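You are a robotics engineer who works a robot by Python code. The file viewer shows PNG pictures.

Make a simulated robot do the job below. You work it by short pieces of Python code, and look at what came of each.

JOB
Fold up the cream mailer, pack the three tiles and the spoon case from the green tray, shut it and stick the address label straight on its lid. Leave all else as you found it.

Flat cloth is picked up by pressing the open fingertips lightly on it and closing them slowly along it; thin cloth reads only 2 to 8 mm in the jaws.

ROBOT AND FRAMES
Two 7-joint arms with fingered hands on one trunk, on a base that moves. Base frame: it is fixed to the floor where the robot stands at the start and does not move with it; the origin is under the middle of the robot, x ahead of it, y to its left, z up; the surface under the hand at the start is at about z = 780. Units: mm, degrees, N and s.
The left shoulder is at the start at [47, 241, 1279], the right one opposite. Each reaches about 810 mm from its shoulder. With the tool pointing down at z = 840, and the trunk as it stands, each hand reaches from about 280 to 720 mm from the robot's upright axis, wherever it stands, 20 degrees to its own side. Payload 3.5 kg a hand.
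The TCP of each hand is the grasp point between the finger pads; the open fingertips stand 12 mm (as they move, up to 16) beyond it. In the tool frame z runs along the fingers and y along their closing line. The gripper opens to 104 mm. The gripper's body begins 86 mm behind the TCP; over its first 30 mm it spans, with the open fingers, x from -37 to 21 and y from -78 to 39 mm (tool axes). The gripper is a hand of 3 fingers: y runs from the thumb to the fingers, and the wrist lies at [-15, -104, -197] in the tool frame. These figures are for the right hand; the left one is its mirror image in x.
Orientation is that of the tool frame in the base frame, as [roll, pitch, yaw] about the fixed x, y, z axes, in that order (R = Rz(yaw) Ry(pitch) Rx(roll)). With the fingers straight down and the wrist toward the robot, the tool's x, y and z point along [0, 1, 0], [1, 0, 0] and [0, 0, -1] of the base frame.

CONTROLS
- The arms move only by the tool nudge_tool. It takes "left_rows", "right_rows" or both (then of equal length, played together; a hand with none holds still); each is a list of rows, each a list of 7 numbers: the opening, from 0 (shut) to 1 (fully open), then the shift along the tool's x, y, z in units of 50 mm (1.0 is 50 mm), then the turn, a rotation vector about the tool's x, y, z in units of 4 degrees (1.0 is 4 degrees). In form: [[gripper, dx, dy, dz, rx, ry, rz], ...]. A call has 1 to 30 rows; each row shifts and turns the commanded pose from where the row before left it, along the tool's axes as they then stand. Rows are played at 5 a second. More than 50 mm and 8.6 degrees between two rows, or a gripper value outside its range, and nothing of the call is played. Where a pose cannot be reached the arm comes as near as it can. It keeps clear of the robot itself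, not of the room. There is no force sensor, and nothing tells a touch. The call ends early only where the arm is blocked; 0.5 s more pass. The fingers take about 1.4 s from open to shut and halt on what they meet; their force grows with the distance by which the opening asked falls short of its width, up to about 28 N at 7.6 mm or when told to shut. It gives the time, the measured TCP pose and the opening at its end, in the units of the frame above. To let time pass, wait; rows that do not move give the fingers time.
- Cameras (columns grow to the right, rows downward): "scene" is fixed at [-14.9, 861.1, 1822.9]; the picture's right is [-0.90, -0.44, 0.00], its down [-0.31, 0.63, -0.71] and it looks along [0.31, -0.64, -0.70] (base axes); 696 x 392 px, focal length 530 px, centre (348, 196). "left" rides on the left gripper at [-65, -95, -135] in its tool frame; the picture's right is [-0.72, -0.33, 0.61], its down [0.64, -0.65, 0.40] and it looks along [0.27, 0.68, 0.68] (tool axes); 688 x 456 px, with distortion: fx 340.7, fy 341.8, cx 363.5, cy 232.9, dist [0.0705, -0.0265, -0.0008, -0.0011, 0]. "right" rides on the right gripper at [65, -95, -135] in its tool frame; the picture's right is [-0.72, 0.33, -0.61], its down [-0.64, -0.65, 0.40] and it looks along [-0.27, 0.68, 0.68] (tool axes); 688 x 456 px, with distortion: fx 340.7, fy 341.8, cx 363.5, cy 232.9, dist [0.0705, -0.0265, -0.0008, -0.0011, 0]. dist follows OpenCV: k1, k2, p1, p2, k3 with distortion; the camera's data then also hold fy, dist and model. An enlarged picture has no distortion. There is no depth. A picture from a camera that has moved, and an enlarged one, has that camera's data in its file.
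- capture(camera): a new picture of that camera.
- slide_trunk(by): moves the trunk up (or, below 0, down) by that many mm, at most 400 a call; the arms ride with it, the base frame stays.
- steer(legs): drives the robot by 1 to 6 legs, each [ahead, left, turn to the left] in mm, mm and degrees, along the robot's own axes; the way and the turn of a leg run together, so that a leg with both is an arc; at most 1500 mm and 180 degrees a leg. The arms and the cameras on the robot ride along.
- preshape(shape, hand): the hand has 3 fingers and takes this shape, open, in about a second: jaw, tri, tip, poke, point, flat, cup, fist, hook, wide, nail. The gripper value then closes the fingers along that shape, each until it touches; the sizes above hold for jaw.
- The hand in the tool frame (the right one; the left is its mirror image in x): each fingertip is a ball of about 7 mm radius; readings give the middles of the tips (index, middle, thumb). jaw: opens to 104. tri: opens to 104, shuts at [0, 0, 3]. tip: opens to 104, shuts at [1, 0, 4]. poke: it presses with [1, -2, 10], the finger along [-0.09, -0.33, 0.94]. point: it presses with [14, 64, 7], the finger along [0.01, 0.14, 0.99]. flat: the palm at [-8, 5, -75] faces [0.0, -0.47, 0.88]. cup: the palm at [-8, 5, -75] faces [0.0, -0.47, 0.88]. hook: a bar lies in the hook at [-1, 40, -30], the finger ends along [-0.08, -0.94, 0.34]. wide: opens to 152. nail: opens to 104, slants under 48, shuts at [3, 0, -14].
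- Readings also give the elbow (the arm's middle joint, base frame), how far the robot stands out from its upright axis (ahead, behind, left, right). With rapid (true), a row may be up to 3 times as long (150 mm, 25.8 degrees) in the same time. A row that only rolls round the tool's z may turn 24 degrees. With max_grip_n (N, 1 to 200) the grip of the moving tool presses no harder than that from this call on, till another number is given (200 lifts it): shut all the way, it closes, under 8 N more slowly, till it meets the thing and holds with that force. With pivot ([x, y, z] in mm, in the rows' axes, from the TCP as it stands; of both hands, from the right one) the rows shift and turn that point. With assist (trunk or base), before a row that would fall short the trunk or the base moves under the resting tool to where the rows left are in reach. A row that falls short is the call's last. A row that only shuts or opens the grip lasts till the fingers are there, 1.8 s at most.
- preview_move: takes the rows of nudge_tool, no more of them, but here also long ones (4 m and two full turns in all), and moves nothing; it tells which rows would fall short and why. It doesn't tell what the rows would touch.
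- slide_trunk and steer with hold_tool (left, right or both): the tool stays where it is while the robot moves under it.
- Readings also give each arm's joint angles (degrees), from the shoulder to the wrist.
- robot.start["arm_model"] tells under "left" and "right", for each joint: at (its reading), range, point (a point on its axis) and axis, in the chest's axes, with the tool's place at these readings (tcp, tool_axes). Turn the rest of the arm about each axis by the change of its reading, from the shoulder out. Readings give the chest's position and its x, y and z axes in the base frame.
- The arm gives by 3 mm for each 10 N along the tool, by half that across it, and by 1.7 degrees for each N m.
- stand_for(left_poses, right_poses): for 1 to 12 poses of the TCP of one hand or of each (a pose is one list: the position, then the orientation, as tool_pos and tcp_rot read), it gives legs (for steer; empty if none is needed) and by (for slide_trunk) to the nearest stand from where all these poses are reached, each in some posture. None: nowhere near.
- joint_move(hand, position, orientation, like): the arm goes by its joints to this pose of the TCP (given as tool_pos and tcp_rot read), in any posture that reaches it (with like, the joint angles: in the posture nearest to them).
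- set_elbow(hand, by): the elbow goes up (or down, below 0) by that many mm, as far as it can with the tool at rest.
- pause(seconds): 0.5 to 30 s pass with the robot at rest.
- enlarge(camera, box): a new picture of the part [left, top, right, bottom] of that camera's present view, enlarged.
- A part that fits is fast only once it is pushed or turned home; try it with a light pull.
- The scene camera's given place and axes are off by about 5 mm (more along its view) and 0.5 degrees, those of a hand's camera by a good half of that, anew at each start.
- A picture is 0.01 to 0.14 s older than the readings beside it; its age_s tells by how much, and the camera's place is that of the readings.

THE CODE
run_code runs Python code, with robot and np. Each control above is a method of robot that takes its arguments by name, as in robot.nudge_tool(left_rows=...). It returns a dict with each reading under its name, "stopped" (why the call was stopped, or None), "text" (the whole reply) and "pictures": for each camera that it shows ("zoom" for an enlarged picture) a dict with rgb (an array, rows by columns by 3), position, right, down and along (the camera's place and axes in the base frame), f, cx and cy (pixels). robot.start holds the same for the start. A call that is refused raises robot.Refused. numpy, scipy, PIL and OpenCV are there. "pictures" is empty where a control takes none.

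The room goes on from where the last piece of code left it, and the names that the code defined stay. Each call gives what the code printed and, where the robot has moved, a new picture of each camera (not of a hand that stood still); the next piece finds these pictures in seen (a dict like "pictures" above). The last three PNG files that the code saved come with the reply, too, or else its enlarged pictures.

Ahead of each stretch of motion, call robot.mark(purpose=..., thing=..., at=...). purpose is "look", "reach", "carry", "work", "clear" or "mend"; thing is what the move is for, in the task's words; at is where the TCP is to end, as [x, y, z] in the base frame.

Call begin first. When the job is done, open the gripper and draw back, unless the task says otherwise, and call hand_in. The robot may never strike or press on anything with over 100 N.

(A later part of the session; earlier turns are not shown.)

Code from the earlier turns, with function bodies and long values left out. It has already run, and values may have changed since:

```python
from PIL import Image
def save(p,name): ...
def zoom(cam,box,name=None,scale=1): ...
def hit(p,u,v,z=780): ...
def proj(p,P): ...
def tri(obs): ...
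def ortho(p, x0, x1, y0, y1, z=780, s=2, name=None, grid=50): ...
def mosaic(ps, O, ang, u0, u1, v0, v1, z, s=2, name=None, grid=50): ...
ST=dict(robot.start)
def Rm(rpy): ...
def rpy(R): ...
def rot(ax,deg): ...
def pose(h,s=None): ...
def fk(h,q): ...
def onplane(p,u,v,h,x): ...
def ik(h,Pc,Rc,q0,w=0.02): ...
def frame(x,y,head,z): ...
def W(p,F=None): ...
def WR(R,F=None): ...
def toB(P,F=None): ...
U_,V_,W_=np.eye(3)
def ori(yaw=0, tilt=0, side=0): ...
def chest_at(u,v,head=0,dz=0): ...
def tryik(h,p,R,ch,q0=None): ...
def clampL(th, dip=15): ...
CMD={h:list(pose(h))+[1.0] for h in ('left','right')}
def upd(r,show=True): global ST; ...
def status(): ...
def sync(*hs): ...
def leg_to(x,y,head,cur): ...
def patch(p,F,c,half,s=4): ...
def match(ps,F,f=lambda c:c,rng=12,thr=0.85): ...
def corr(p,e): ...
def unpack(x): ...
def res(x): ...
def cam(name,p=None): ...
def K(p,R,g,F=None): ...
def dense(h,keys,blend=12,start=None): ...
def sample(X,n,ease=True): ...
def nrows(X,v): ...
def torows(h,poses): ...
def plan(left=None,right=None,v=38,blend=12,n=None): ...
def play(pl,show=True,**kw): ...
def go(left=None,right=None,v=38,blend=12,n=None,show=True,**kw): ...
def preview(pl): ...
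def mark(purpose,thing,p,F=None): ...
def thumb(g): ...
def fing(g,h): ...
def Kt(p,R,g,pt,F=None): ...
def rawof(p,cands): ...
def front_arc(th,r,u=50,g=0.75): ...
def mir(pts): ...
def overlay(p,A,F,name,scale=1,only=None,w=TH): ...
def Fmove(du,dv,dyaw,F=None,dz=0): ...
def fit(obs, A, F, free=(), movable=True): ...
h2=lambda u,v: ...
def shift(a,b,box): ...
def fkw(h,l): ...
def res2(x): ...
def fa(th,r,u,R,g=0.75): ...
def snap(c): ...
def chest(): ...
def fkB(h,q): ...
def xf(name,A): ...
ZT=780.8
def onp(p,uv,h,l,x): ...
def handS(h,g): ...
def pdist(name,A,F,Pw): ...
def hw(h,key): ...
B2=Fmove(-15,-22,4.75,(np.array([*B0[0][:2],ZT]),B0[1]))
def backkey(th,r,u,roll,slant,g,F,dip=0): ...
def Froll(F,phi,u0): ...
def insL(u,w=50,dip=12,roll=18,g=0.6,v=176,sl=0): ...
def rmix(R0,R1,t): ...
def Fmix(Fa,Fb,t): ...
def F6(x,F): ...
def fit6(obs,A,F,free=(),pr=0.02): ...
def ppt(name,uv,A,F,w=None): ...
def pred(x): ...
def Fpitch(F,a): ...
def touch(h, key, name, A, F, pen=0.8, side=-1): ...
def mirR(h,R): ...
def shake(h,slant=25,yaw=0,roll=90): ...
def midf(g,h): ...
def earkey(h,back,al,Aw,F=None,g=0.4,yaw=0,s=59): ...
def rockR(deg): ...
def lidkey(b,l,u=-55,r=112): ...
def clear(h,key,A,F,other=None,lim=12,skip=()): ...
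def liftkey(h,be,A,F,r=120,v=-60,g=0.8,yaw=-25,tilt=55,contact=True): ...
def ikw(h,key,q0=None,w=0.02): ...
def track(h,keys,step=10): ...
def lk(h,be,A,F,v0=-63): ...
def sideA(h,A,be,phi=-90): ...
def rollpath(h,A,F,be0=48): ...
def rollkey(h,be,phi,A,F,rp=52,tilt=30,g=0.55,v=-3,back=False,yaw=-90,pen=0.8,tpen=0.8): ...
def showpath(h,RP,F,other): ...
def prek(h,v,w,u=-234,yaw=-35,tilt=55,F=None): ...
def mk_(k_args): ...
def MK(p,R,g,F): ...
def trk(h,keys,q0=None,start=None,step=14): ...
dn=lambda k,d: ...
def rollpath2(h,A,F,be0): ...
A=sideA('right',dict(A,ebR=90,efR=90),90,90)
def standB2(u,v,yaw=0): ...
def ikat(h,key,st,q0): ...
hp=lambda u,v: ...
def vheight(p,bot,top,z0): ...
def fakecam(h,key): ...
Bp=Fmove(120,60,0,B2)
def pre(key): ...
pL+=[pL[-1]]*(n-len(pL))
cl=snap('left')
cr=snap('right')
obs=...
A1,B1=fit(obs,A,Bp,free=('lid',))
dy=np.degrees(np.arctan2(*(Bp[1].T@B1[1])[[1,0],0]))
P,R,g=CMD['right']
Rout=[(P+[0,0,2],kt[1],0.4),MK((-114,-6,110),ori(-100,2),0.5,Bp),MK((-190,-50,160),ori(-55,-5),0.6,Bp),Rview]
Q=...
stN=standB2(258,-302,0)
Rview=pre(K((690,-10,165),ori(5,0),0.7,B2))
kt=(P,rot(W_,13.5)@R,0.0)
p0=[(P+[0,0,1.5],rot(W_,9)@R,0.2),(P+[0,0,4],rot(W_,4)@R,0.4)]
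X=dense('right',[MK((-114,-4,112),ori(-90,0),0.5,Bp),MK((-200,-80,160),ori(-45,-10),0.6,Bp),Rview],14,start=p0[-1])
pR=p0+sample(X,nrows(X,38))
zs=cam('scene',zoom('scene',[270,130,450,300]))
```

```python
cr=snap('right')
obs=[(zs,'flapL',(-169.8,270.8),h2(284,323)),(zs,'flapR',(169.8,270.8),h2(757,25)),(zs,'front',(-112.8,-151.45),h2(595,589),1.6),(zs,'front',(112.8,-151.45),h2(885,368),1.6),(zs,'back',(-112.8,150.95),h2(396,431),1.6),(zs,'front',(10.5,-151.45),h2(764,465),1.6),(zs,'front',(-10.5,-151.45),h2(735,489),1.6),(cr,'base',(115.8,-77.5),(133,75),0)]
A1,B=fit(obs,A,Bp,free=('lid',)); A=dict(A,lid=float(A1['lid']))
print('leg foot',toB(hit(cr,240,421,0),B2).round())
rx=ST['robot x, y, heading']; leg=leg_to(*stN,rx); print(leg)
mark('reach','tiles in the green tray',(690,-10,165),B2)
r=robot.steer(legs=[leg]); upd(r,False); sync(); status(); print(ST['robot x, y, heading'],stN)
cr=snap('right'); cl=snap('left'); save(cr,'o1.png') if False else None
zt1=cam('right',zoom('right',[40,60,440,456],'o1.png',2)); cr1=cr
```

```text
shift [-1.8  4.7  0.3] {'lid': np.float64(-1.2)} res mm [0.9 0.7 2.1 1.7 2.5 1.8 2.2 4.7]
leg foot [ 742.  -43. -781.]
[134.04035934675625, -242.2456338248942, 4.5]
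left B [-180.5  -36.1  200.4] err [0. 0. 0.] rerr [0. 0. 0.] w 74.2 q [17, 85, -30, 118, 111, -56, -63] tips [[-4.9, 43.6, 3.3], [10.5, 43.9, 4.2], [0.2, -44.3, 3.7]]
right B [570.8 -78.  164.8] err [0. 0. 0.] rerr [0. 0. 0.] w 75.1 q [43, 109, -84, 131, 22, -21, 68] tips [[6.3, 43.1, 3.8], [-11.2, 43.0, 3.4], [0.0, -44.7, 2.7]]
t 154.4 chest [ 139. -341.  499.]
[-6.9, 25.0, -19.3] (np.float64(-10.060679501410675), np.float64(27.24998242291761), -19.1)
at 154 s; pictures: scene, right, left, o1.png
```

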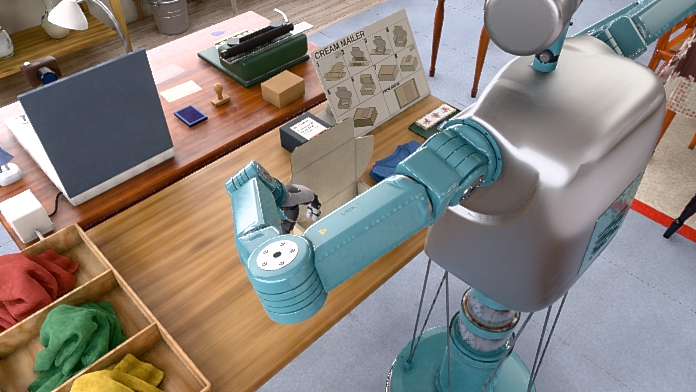

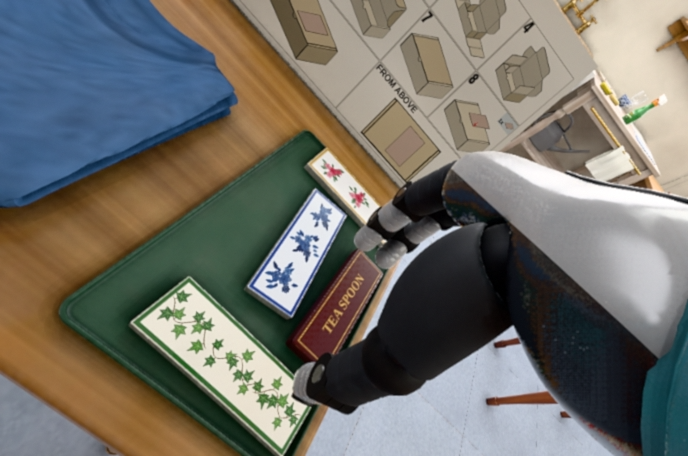

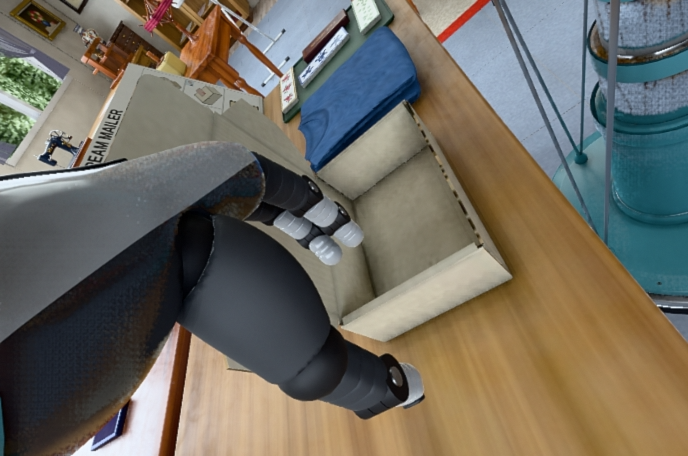

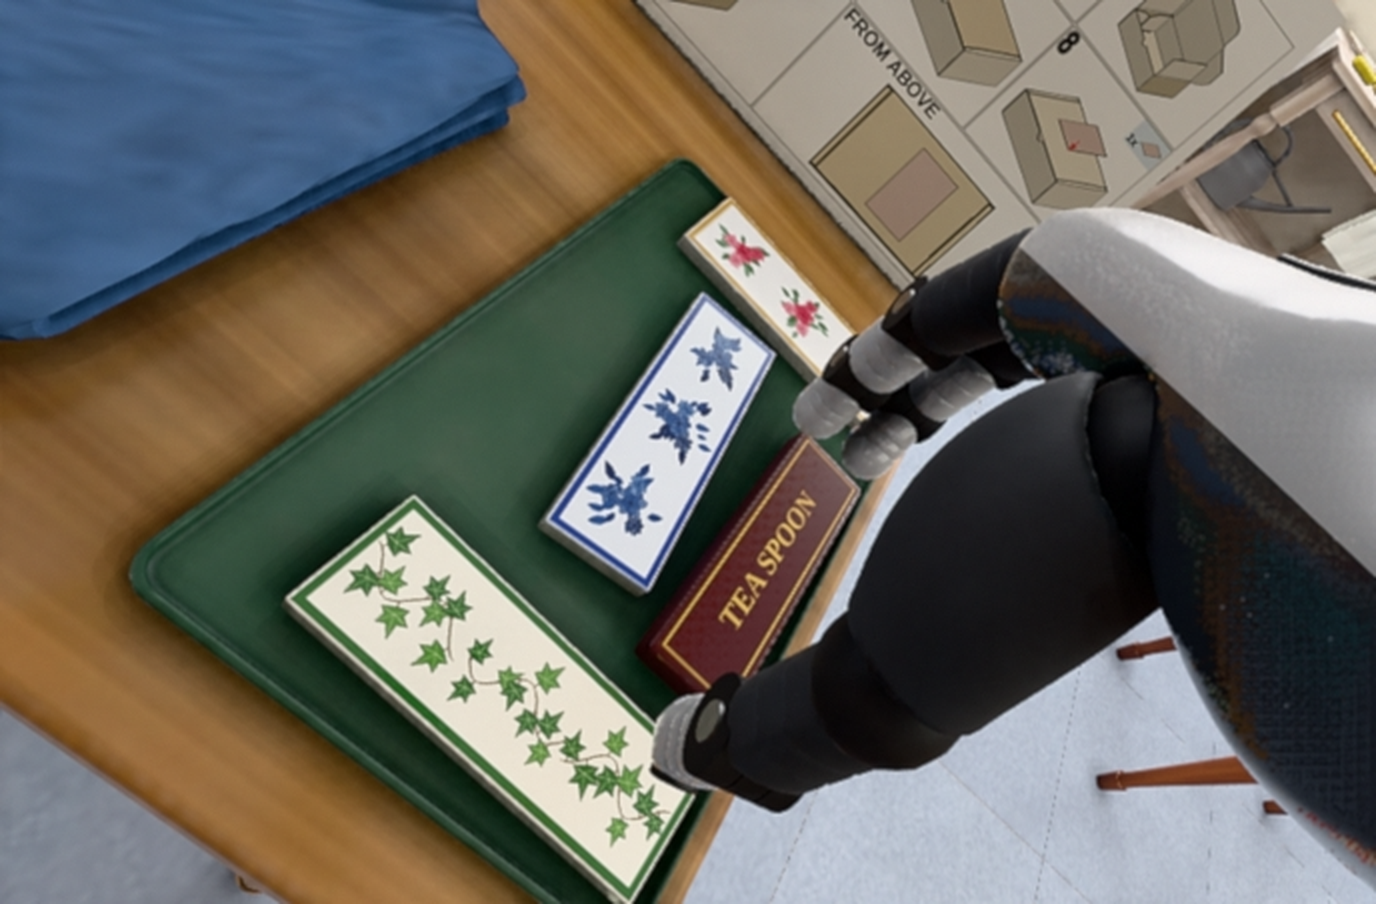

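```python
ang=-19.1
mosaic([zt1],B2[0],ang,560,800,-90,280,ZT+13,s=3,name='o1.png',grid=20)
zl3=cam('left',zoom('left',[265,0,405,125],'o2.png',2))
zs3=cam('scene',zoom('scene',[395,90,475,150],'o3.png',2))
zcard=cam('right',zoom('right',[345,55,475,190]))
```

```text
at 154 s; pictures: o1.png, o2.png, o3.png
```

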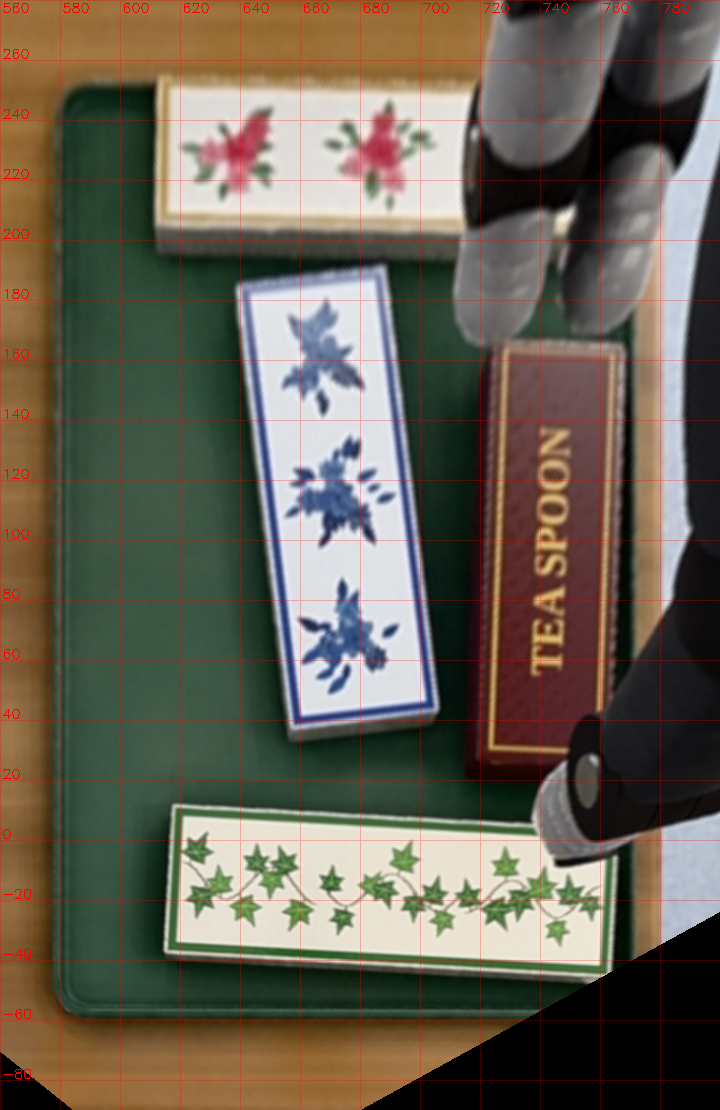

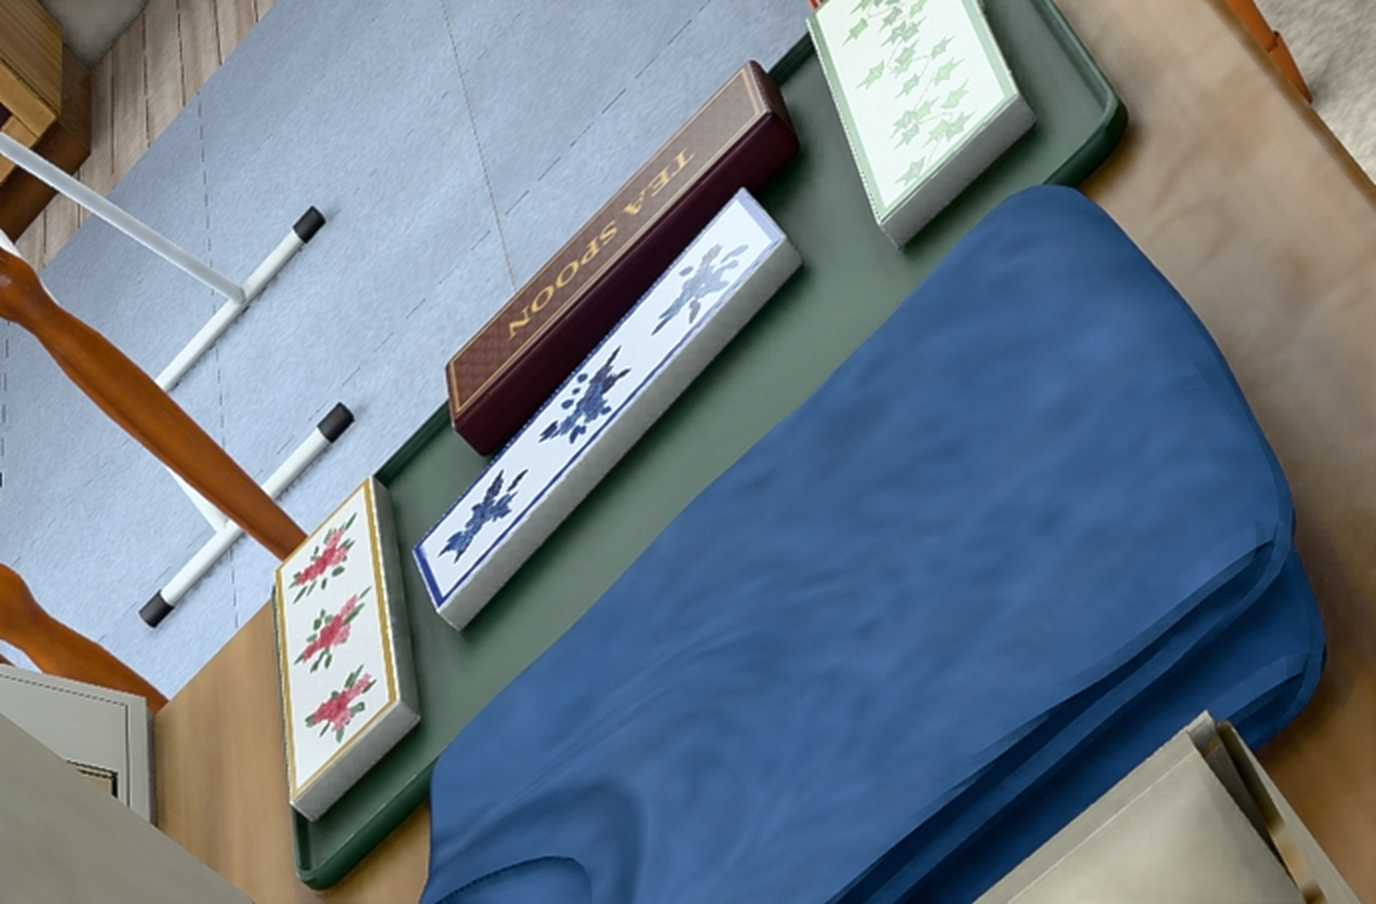

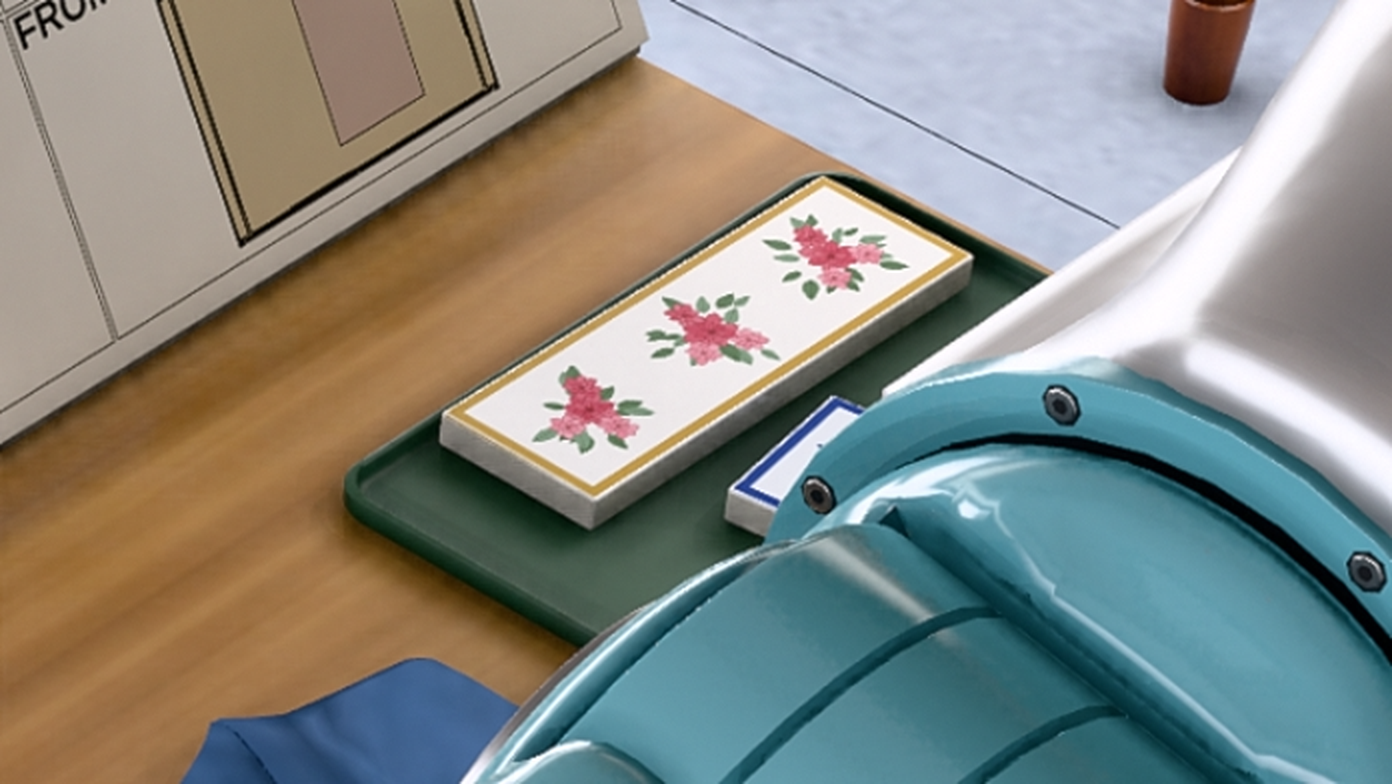

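```python
def T(*o):
    X,res=tri([(p,*h2(u,v)) for p,u,v in o]); return toB(X,B2).round(1),res
print('green BL',T((zt1,413,496),(zl3,883,226)),'FL',T((zt1,285,600),(zl3,1019,95)))
print('blue BL',T((zt1,703,292),(zl3,441,609),(zs3,727,489)),'BR',T((zt1,777,356),(zl3,414,553),(zs3,835,397)),'FR',T((zt1,645,590),(zl3,744,187)),'FL',T((zt1,543,523),(zl3,786,237)))
print('pink FL',T((zt1,683,238),(zl3,401,700),(zs3,594,499)),'BL',T((zt1,729,197),(zl3,292,803),(zs3,442,412)),'FR',T((zl3,372,477),(zs3,973,257)),'BR',T((zl3,275,570),(zs3,823,177)))
print('pink bottom FL',T((zl3,420,719),(zs3,593,530)),'BL',T((zl3,312,821),(zs3,440,444)))
print('case BL',T((zt1,803,436),(zl3,456,428)),'BR',T((zt1,862,487),(zl3,447,372)),'FL',T((zt1,650,650),(zl3,774,112)))
for n,b,t in [('green',(901,248),(883,226)),('green',(1036,119),(1019,95)),('blue',(459,631),(441,609)),('blue',(803,261),(786,237)),('pink',(420,719),(401,700)),('case',(484,456),(456,428)),('case',(801,148),(774,112)),('tray',(318,890),(303,868)),('tray',(1127,128),(1116,97))]:
    print(n,vheight(zl3,h2(*b),h2(*t),ZT+(3 if n!='tray' else 0)))
Image.fromarray(zcard['rgb']).resize((1376,904),Image.LANCZOS).save('o1.png')
z=zoom('left',[275,85,335,125],'o2.png',2); zl4=cam('left',z)
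```

```text
green BL (array([617.7,  12.1,  11.7]), [0.2, 0.2]) FL (array([615.2, -36.8,  12.5]), [0.8, 0.8])
blue BL (array([639.1, 185.8,  13. ]), [0.5, 0.8, 1.3]) BR (array([690. , 193. ,  11.3]), [0.3, 0.2, 0.4]) FR (array([704.9,  43.6,  12.9]), [0.7, 0.7]) FL (array([657.5,  37.5,  12. ]), [1.3, 1.3])
pink FL (array([612.9, 206.4,  12. ]), [1.8, 0.2, 1.6]) BL (array([612.8, 255.4,  12.9]), [1.1, 0.2, 1.2]) FR (array([763.7, 205.7,  11.1]), [0.3, 0.3]) BR (array([762.2, 253.1,  13. ]), [0.3, 0.3])
pink bottom FL (array([613.8, 207.2,   3.5]), [0.0, 0.0]) BL (array([613.2, 255.7,   4.1]), [0.0, 0.0])
case BL (array([724.9, 162.6,  15.6]), [1.3, 1.3]) BR (array([765.7, 162.8,  16.9]), [0.5, 0.5]) FL (array([719.2,  24.6,  16.9]), [0.8, 0.8])
green (np.float64(7.971104641003649), array([619.8,  12.2,   3. ]))
green (np.float64(7.9642012749125115), array([619.4, -36. ,   3. ]))
blue (np.float64(8.639458352717611), array([641.8, 187. ,   3. ]))
blue (np.float64(8.41636056449147), array([660.4,  39.5,   3. ]))
pink (np.float64(8.254695418337178), array([615. , 207.7,   3. ]))
case (np.float64(12.568737307022047), array([727.5, 164. ,   3. ]))
case (np.float64(13.192155746806066), array([722.3,  25.8,   3. ]))
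tray (np.float64(7.873995953486883), array([583.6, 260.1,   0. ]))
tray (np.float64(8.053421698021339), array([583.4, -53.7,   0. ]))
at 154 s; pictures: o1.png, o2.png
```

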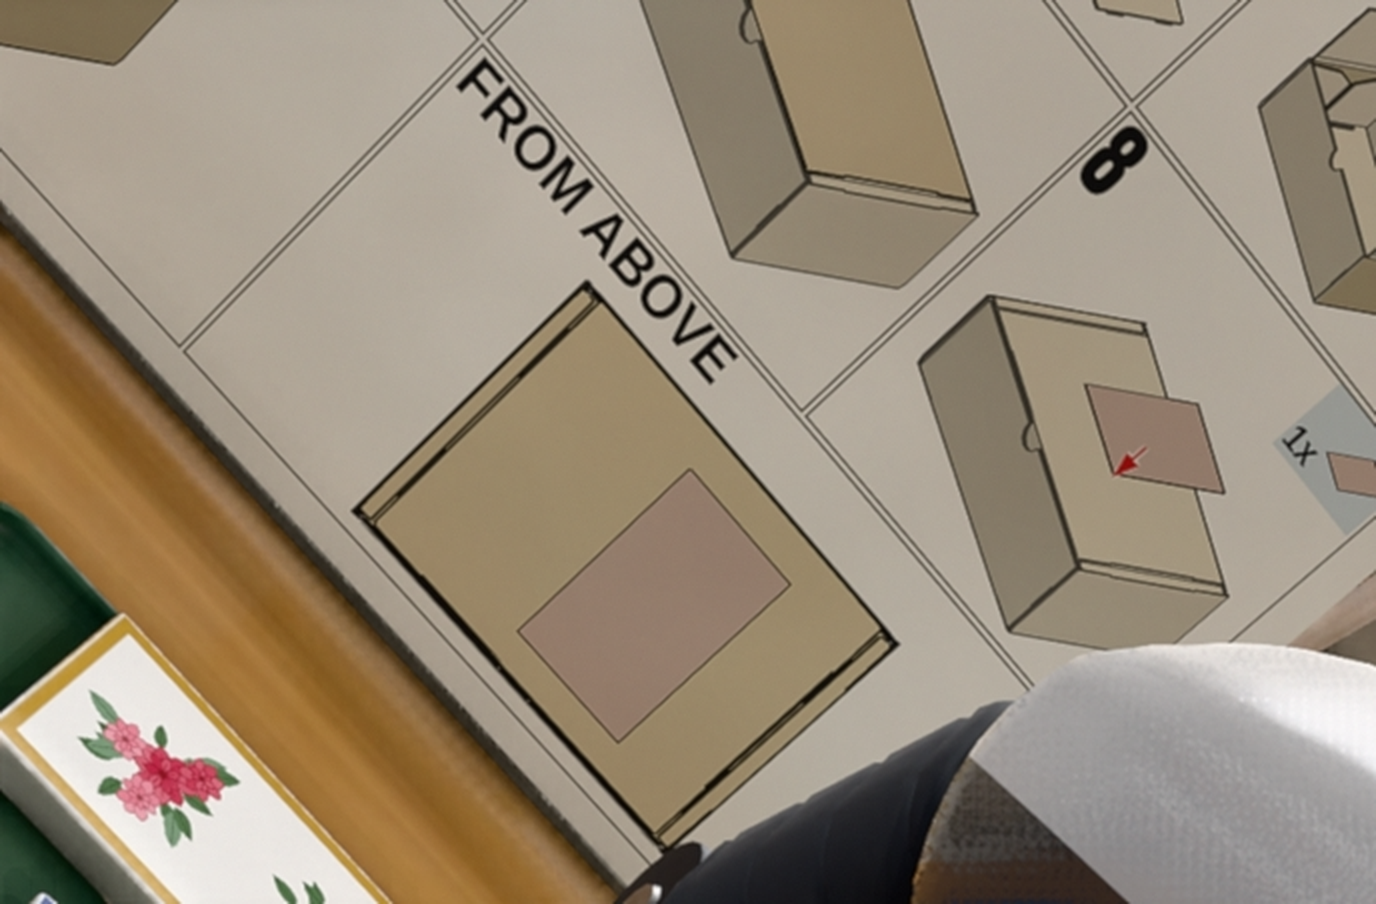

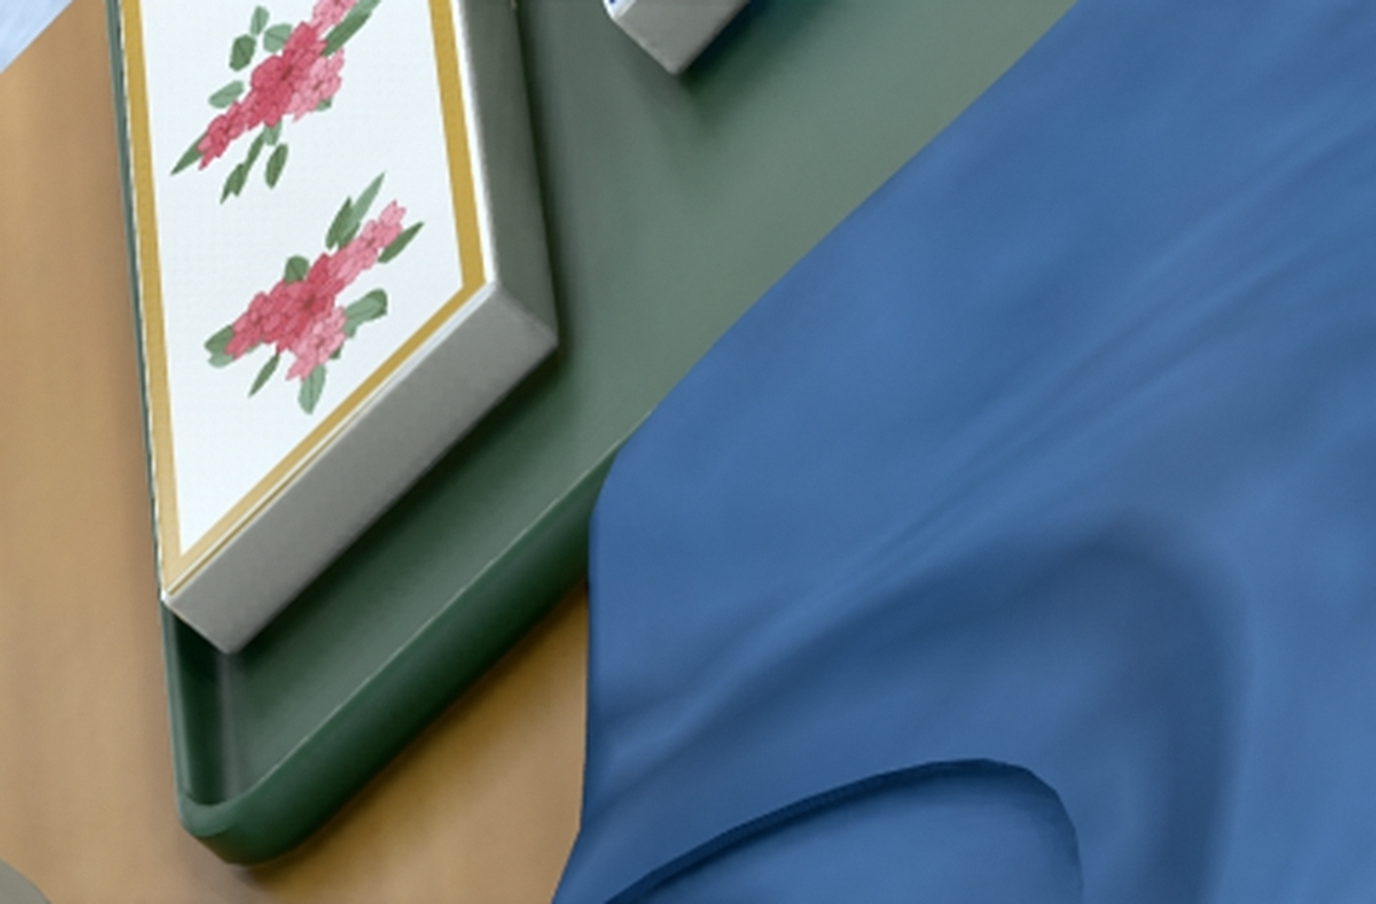

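```python
g_=[toB(hit(zt1,*h2(*p),ZT+12),B2) for p in [(413,496),(285,600),(626,903)]]; print(np.round(g_,1))
ITEM={'green':((g_[0]+g_[2])[:2]/2,np.degrees(np.arctan2(*(g_[2]-g_[1])[[1,0]]))),'blue':(np.array([672.8,115.0]),np.degrees(np.arctan2(148.8,-16.6))-90+90),'pink':(np.array([688.0,230.2]),-0.6),'case':(np.array([742.8,93.5]),87.7)}
print(ITEM)
rim=[toB(hit(zt1,*h2(*p),ZT+8),B2).round(1) for p in [(300,690),(296,700),(480,850),(476,860),(690,838),(700,843)]]; print(rim)
TR=lambda p,yaw,g,t=1: K(p,ori(yaw,t),g,B2)
BX=lambda p,yaw,g,t=1: K(p,ori(yaw,t),g,B)
carry=[TR((560,10,150),0,0.47),BX((90,-5,125),0,0.47),BX((0,8,100),0,0.47),BX((0,8,15),0,0.47)]
Q=trk('right',[TR((691,-16,15),-3,0.5),TR((691,-16,90),-3,0.5)]+carry); print(Q[::5].round(),Q[-1].round())
q1=Q[-1,:7]
for yaw in (96.4,-83.6):
    ks=[BX((0,8,110),0,0.5),TR((450,80,150),yaw*0.4,0.6),TR((673,115,90),yaw,0.6),TR((673,115,15),yaw,0.6)]
    Q=trk('right',ks,q1,carry[-1]); print(yaw); print(Q[::7].round(),Q[-1].round())
```

```text
[[617.7  11.8  12. ]
 [615.1 -37.5  12. ]
 [762.2 -45.4  12. ]]
{'green': (array([689.95641799, -16.80610764]), np.float64(-3.081896327141252)), 'blue': (array([672.8, 115. ]), np.float64(96.36554759888502)), 'pink': (array([688. , 230.2]), -0.6), 'case': (array([742.8,  93.5]), 87.7)}
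[array([637.3, -52.7,   8. ]), array([638.5, -55.3,   8. ]), array([711.4, -57.4,   8. ]), array([712.1, -60.1,   8. ]), array([774.2, -15.9,   8. ]), array([778.7, -15.1,   8. ])]
[[  45.  107.  -88.  130.   17.  -21.   72.    0.    0.]
 [  52.   96. -105.  122.  -10.  -26.   97.    0.    0.]
 [  48.   86. -110.  113.  -27.  -31.  117.    0.    0.]
 [  51.   97. -104.  125.  -10.  -30.   99.    0.    0.]
 [  52.   94.  -99.  136.    1.  -42.   90.    0.    0.]
 [  57.   87.  -97.  143.    9.  -56.   85.    3.    0.]
 [  82.   67. -123.  143.   10.  -70.   99.    9.    1.]
 [  86.   45. -126.  142.   14.  -83.  114.    0.    0.]
 [  82.   30. -119.  134.   21.  -90.  117.    0.    0.]
 [  79.   17. -114.  124.   27.  -93.  117.    0.    0.]
 [  77.    4. -111.  111.   30.  -93.  116.    0.    0.]
 [  74.   -7. -110.   94.   32.  -89.  112.    0.    0.]
 [  68.  -15. -112.   78.   30.  -83.  110.    0.    0.]] [  62.  -18. -117.   67.   26.  -75.  111.    0.    0.]
96.4
[[  64.  -17. -116.   70.   27.  -77.  111.    0.    0.]
 [  74.  -10. -109.   90.   32.  -87.  109.    0.    0.]
 [  81.   11. -114.  113.   28.  -79.  105.    0.    0.]
 [  88.   33. -121.  127.   22.  -63.   94.    0.    0.]
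 [ 101.   54. -134.  129.   22.  -38.   75.    0.    0.]
 [ 110.   63. -146.  116.   78.  -11.   -1.    0.    0.]
 [  87.   69. -118.   94.  132.  -38.  -82.    0.    0.]
 [  79.   61. -112.   64.  142.  -65. -115.    0.    0.]] [  66.   48. -109.   40.  149.  -69. -129.    0.    0.]
-83.6
[[  64.  -17. -116.   70.   27.  -77.  111.    0.    0.]
 [  73.  -12. -108.   88.   33.  -89.  111.    0.    0.]
 [  75.    3. -108.  106.   33.  -98.  121.    0.    0.]
 [  76.   19. -108.  119.   33. -102.  127.    0.    0.]
 [  78.   35. -108.  128.   33. -102.  129.    0.    0.]
 [  77.   47. -108.  125.   34. -100.  134.    0.    0.]
 [  75.   55. -106.  115.   39.  -95.  139.    0.    0.]
 [  71.   56. -104.   99.   43.  -89.  142.    0.    0.]] [  65.   50. -106.   89.   41.  -82.  144.    0.    0.]
at 154 s; pictures: none, as the robot has not moved
```

```python
def IK_(name,dy,w,g,dx=0,yaw=None,t=1):
    c,y=ITEM[name]; y=y if yaw is None else yaw; R=ori(y,t); ey=rot(W_,y)@V_; ex=rot(W_,y)@U_
    return K(np.array([*c,w])+np.array(ey)*dy+np.array(ex)*dx,R,g,B2)
V_=np.array(V_,float); U_=np.array(U_,float)
k=IK_('green',0.8,28,0.56)
mark('reach','ivy tile',toB(k[0],B2),B2)
r=go(right=[k],v=32)
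cr=snap('right'); z=cam('right',zoom('right',[150,130,520,440],'o1.png',2))
print(toB(pose('right')[0],B2).round(1))
```

```text
left B [-180.1  -35.8  200.4] err [0.4 0.4 0. ] rerr [-0.   0.1  0. ] w 74.2 q [17, 85, -30, 118, 111, -56, -63] tips [[-4.9, 43.6, 3.3], [10.5, 43.9, 4.2], [0.2, -44.3, 3.7]]
right B [571.9 -84.3  28.1] err [ 0.5 -0.4  0.1] rerr [-0.1  0.  -0.3] w 57.3 q [51, 87, -112, 114, -25, -32, 116] tips [[6.0, 35.4, 4.4], [-11.5, 36.2, 3.9], [-0.2, -36.8, 3.0]]
t 156.4 chest [ 140. -340.  499.]
[690.5 -16.4  28.1]
at 156 s; pictures: scene, right, o1.png
```

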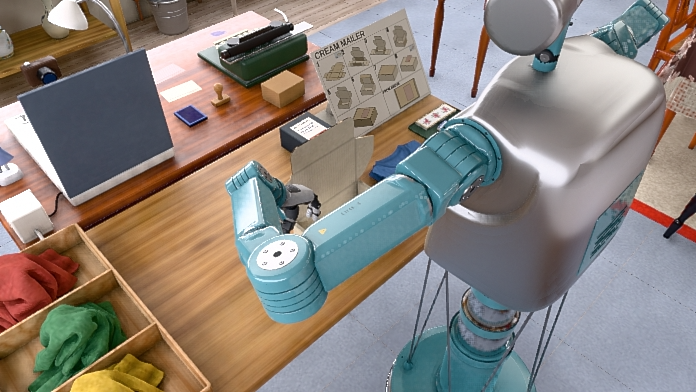

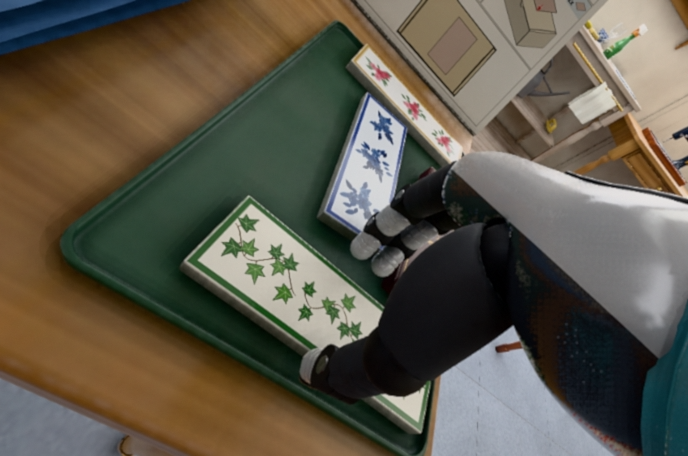

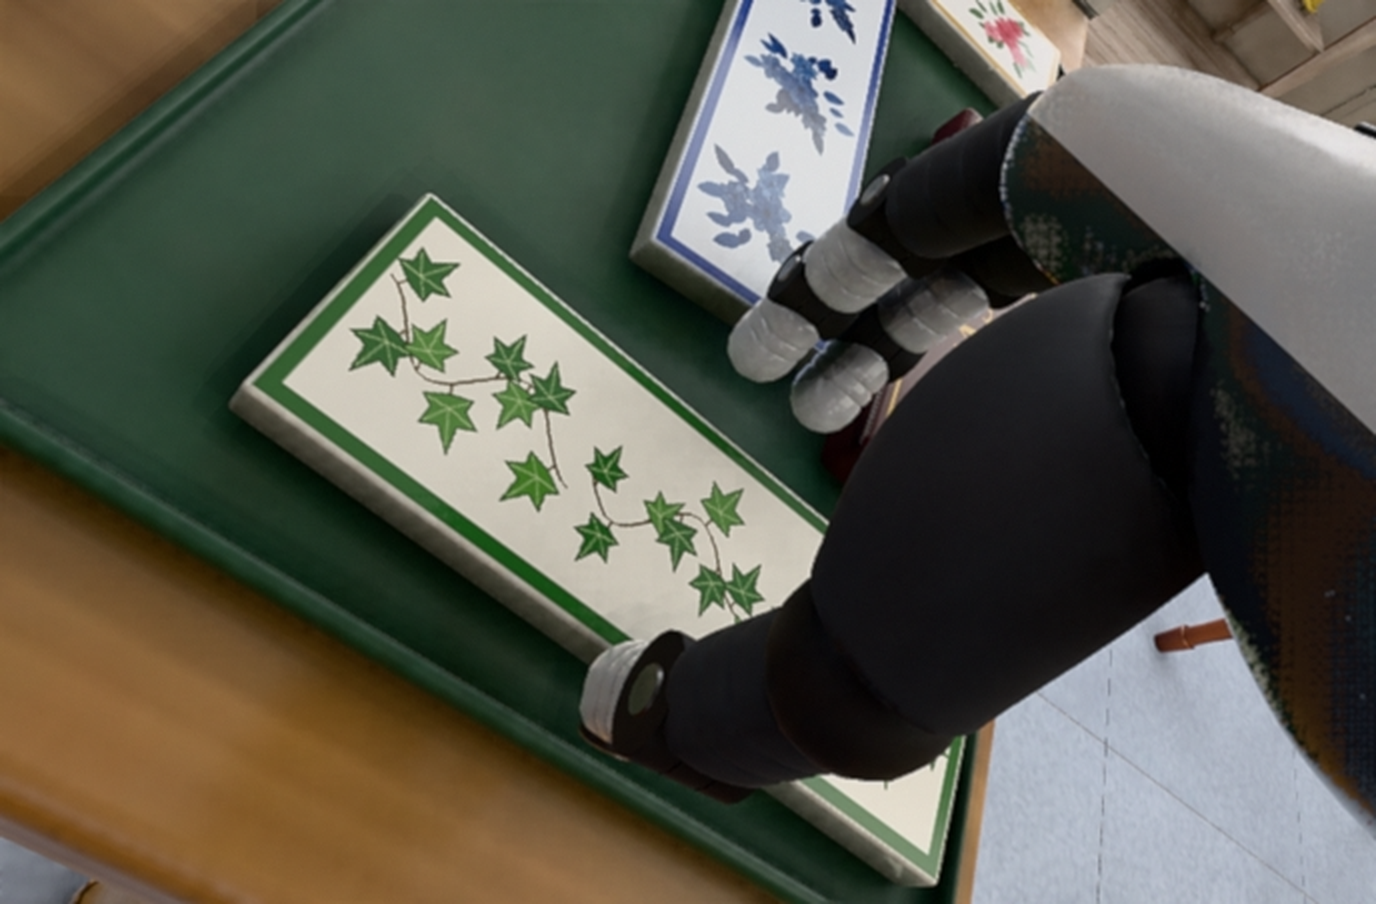

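```python
zt2=z
print('BL',T((zt1,413,496),(zt2,429,194)),'FL',T((zt1,285,600),(zt2,244,383)),'FR',T((zt1,626,903),(zt2,940,876)))
print([toB(hit(zt2,*h2(*p),ZT+12),B2).round(1) for p in [(429,194),(244,383),(940,876)]])
print('FL bottom',vheight(zt2,h2(229,404),h2(244,383),ZT+3.5))
print('rim top',[toB(hit(zt2,*h2(*p),ZT+8.3),B2).round(1) for p in [(100,466),(100,474),(500,708),(500,717),(780,876),(780,885)]])
print('blue FL',T((zt1,543,523),(zt2,646,233)))
```

```text
BL (array([618.5,  10.7,  14.4]), [0.6, 0.6]) FL (array([615.8, -38.9,  17.5]), [0.4, 0.4]) FR (array([758.6, -47.1,  20.1]), [0.2, 0.2])
[array([619. ,  12.5,  12. ]), array([616. , -36.4,  12. ]), array([766.3, -43.4,  12. ])]
FL bottom (np.float64(8.632020654513326), array([616.1, -36.4,   3.5]))
rim top [array([608.8, -55.4,   8.3]), array([609.5, -56.2,   8.3]), array([674.8, -56.1,   8.3]), array([675.4, -57.2,   8.3]), array([733.5, -56.6,   8.3]), array([733.9, -57.8,   8.3])]
blue FL (array([656.4,  33.4,  17.7]), [0.5, 0.5])
at 156 s; pictures: none, as the robot has not moved
```

```python
ITEM['green']=(np.array([691.0,-16.3]),-2.8)
ks=[IK_('green',dy,w,0.56) for dy,w in [(1.5,21),(4,16.5),(6.5,14.2),(6.8,14.0)]]
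mark('reach','ivy tile',toB(ks[-1][0],B2),B2)
play({'right':ks},False)
print(toB(pose('right')[0],B2).round(1))
r=play({'right':[IK_('green',6.8,14.0,0.0)]},max_grip_n=15)
z=cam('right',zoom('right',[150,130,520,440],'o1.png',2)); print(toB(pose('right')[0],B2).round(1))
```

```text
[690.  -10.3  14.8]
left B [-180.2  -36.   200.4] err [0.3 0.2 0. ] rerr [0. 0. 0.] w 74.2 q [17, 85, -30, 118, 111, -56, -63] tips [[-4.9, 43.6, 3.3], [10.5, 43.9, 4.2], [0.2, -44.3, 3.7]]
right B [571.8 -77.8  14.8] err [-1.  -0.4  0.8] rerr [-0.1  0.   0.1] w 49.7 q [50, 84, -112, 111, -26, -31, 118] tips [[6.7, 26.9, 4.1], [-11.3, 27.9, 4.5], [0.4, -38.8, 3.3]]
t 158.5 chest [ 140. -341.  499.]
[690.4  -9.9  14.8]
at 158 s; pictures: scene, right, o1.png
```

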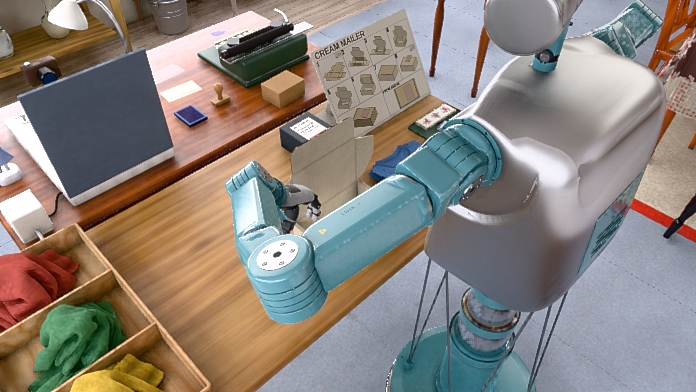

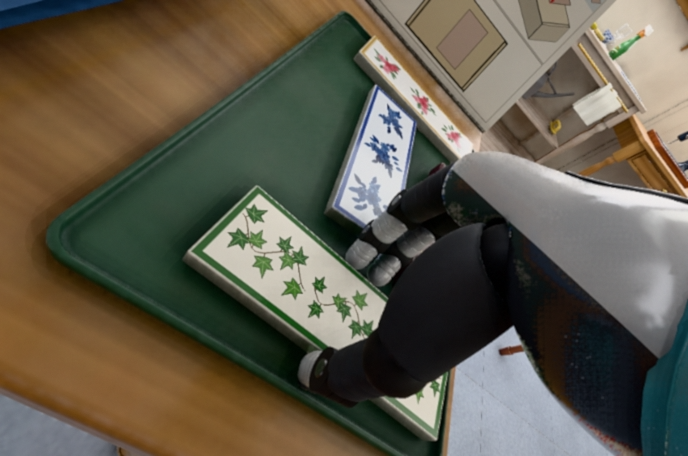

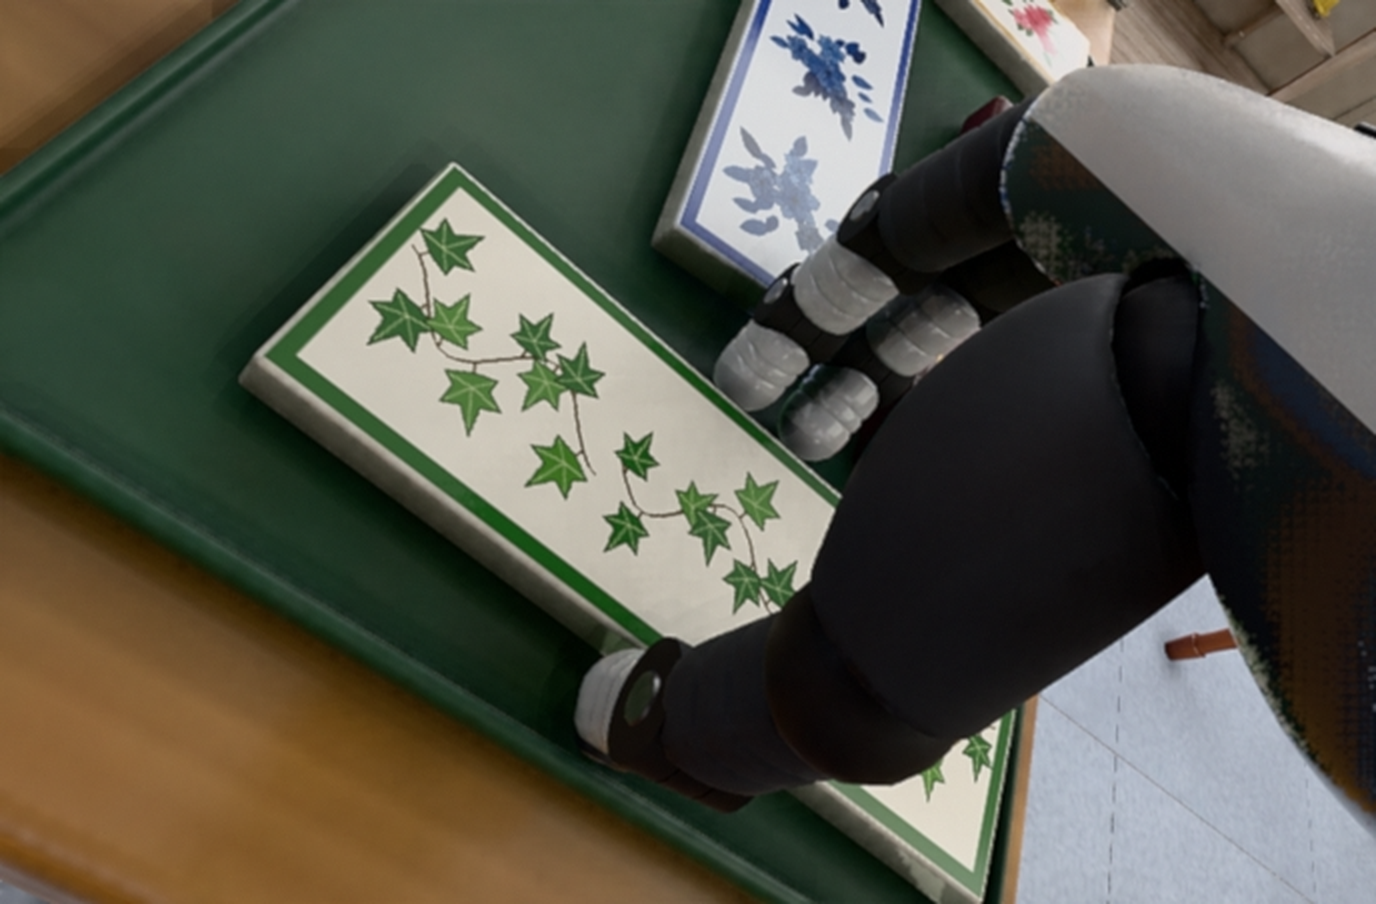

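```python
mark('carry','ivy tile',(0,8,15),B)
r=play({'right':[IK_('green',6.8,w,0.0) for w in (14.3,15,17,22,30,38)]})
z=cam('right',zoom('right',[150,130,520,440],'o1.png',2)); print(toB(pose('right')[0],B2).round(1))
zl3b=cam('left',zoom('left',[325,0,405,60],'o2.png',2))
```

```text
left B [-178.6  -34.3  201. ] err [1.9 1.8 0.6] rerr [-0.   0.1  0. ] w 74.2 q [17, 85, -30, 118, 111, -56, -63] tips [[-4.9, 43.6, 3.3], [10.5, 43.9, 4.2], [0.2, -44.3, 3.7]]
right B [572.4 -78.2  38.2] err [-0.3 -0.8  0.2] rerr [-0.   0.   0.1] w 41.0 q [52, 88, -110, 115, -21, -30, 112] tips [[6.6, 23.5, 4.1], [-10.9, 23.1, 4.5], [-0.6, -37.0, 2.7]]
t 160.2 chest [ 140. -340.  499.]
[691.  -10.3  38.2]
at 160 s; pictures: scene, right, o1.png, o2.png
```

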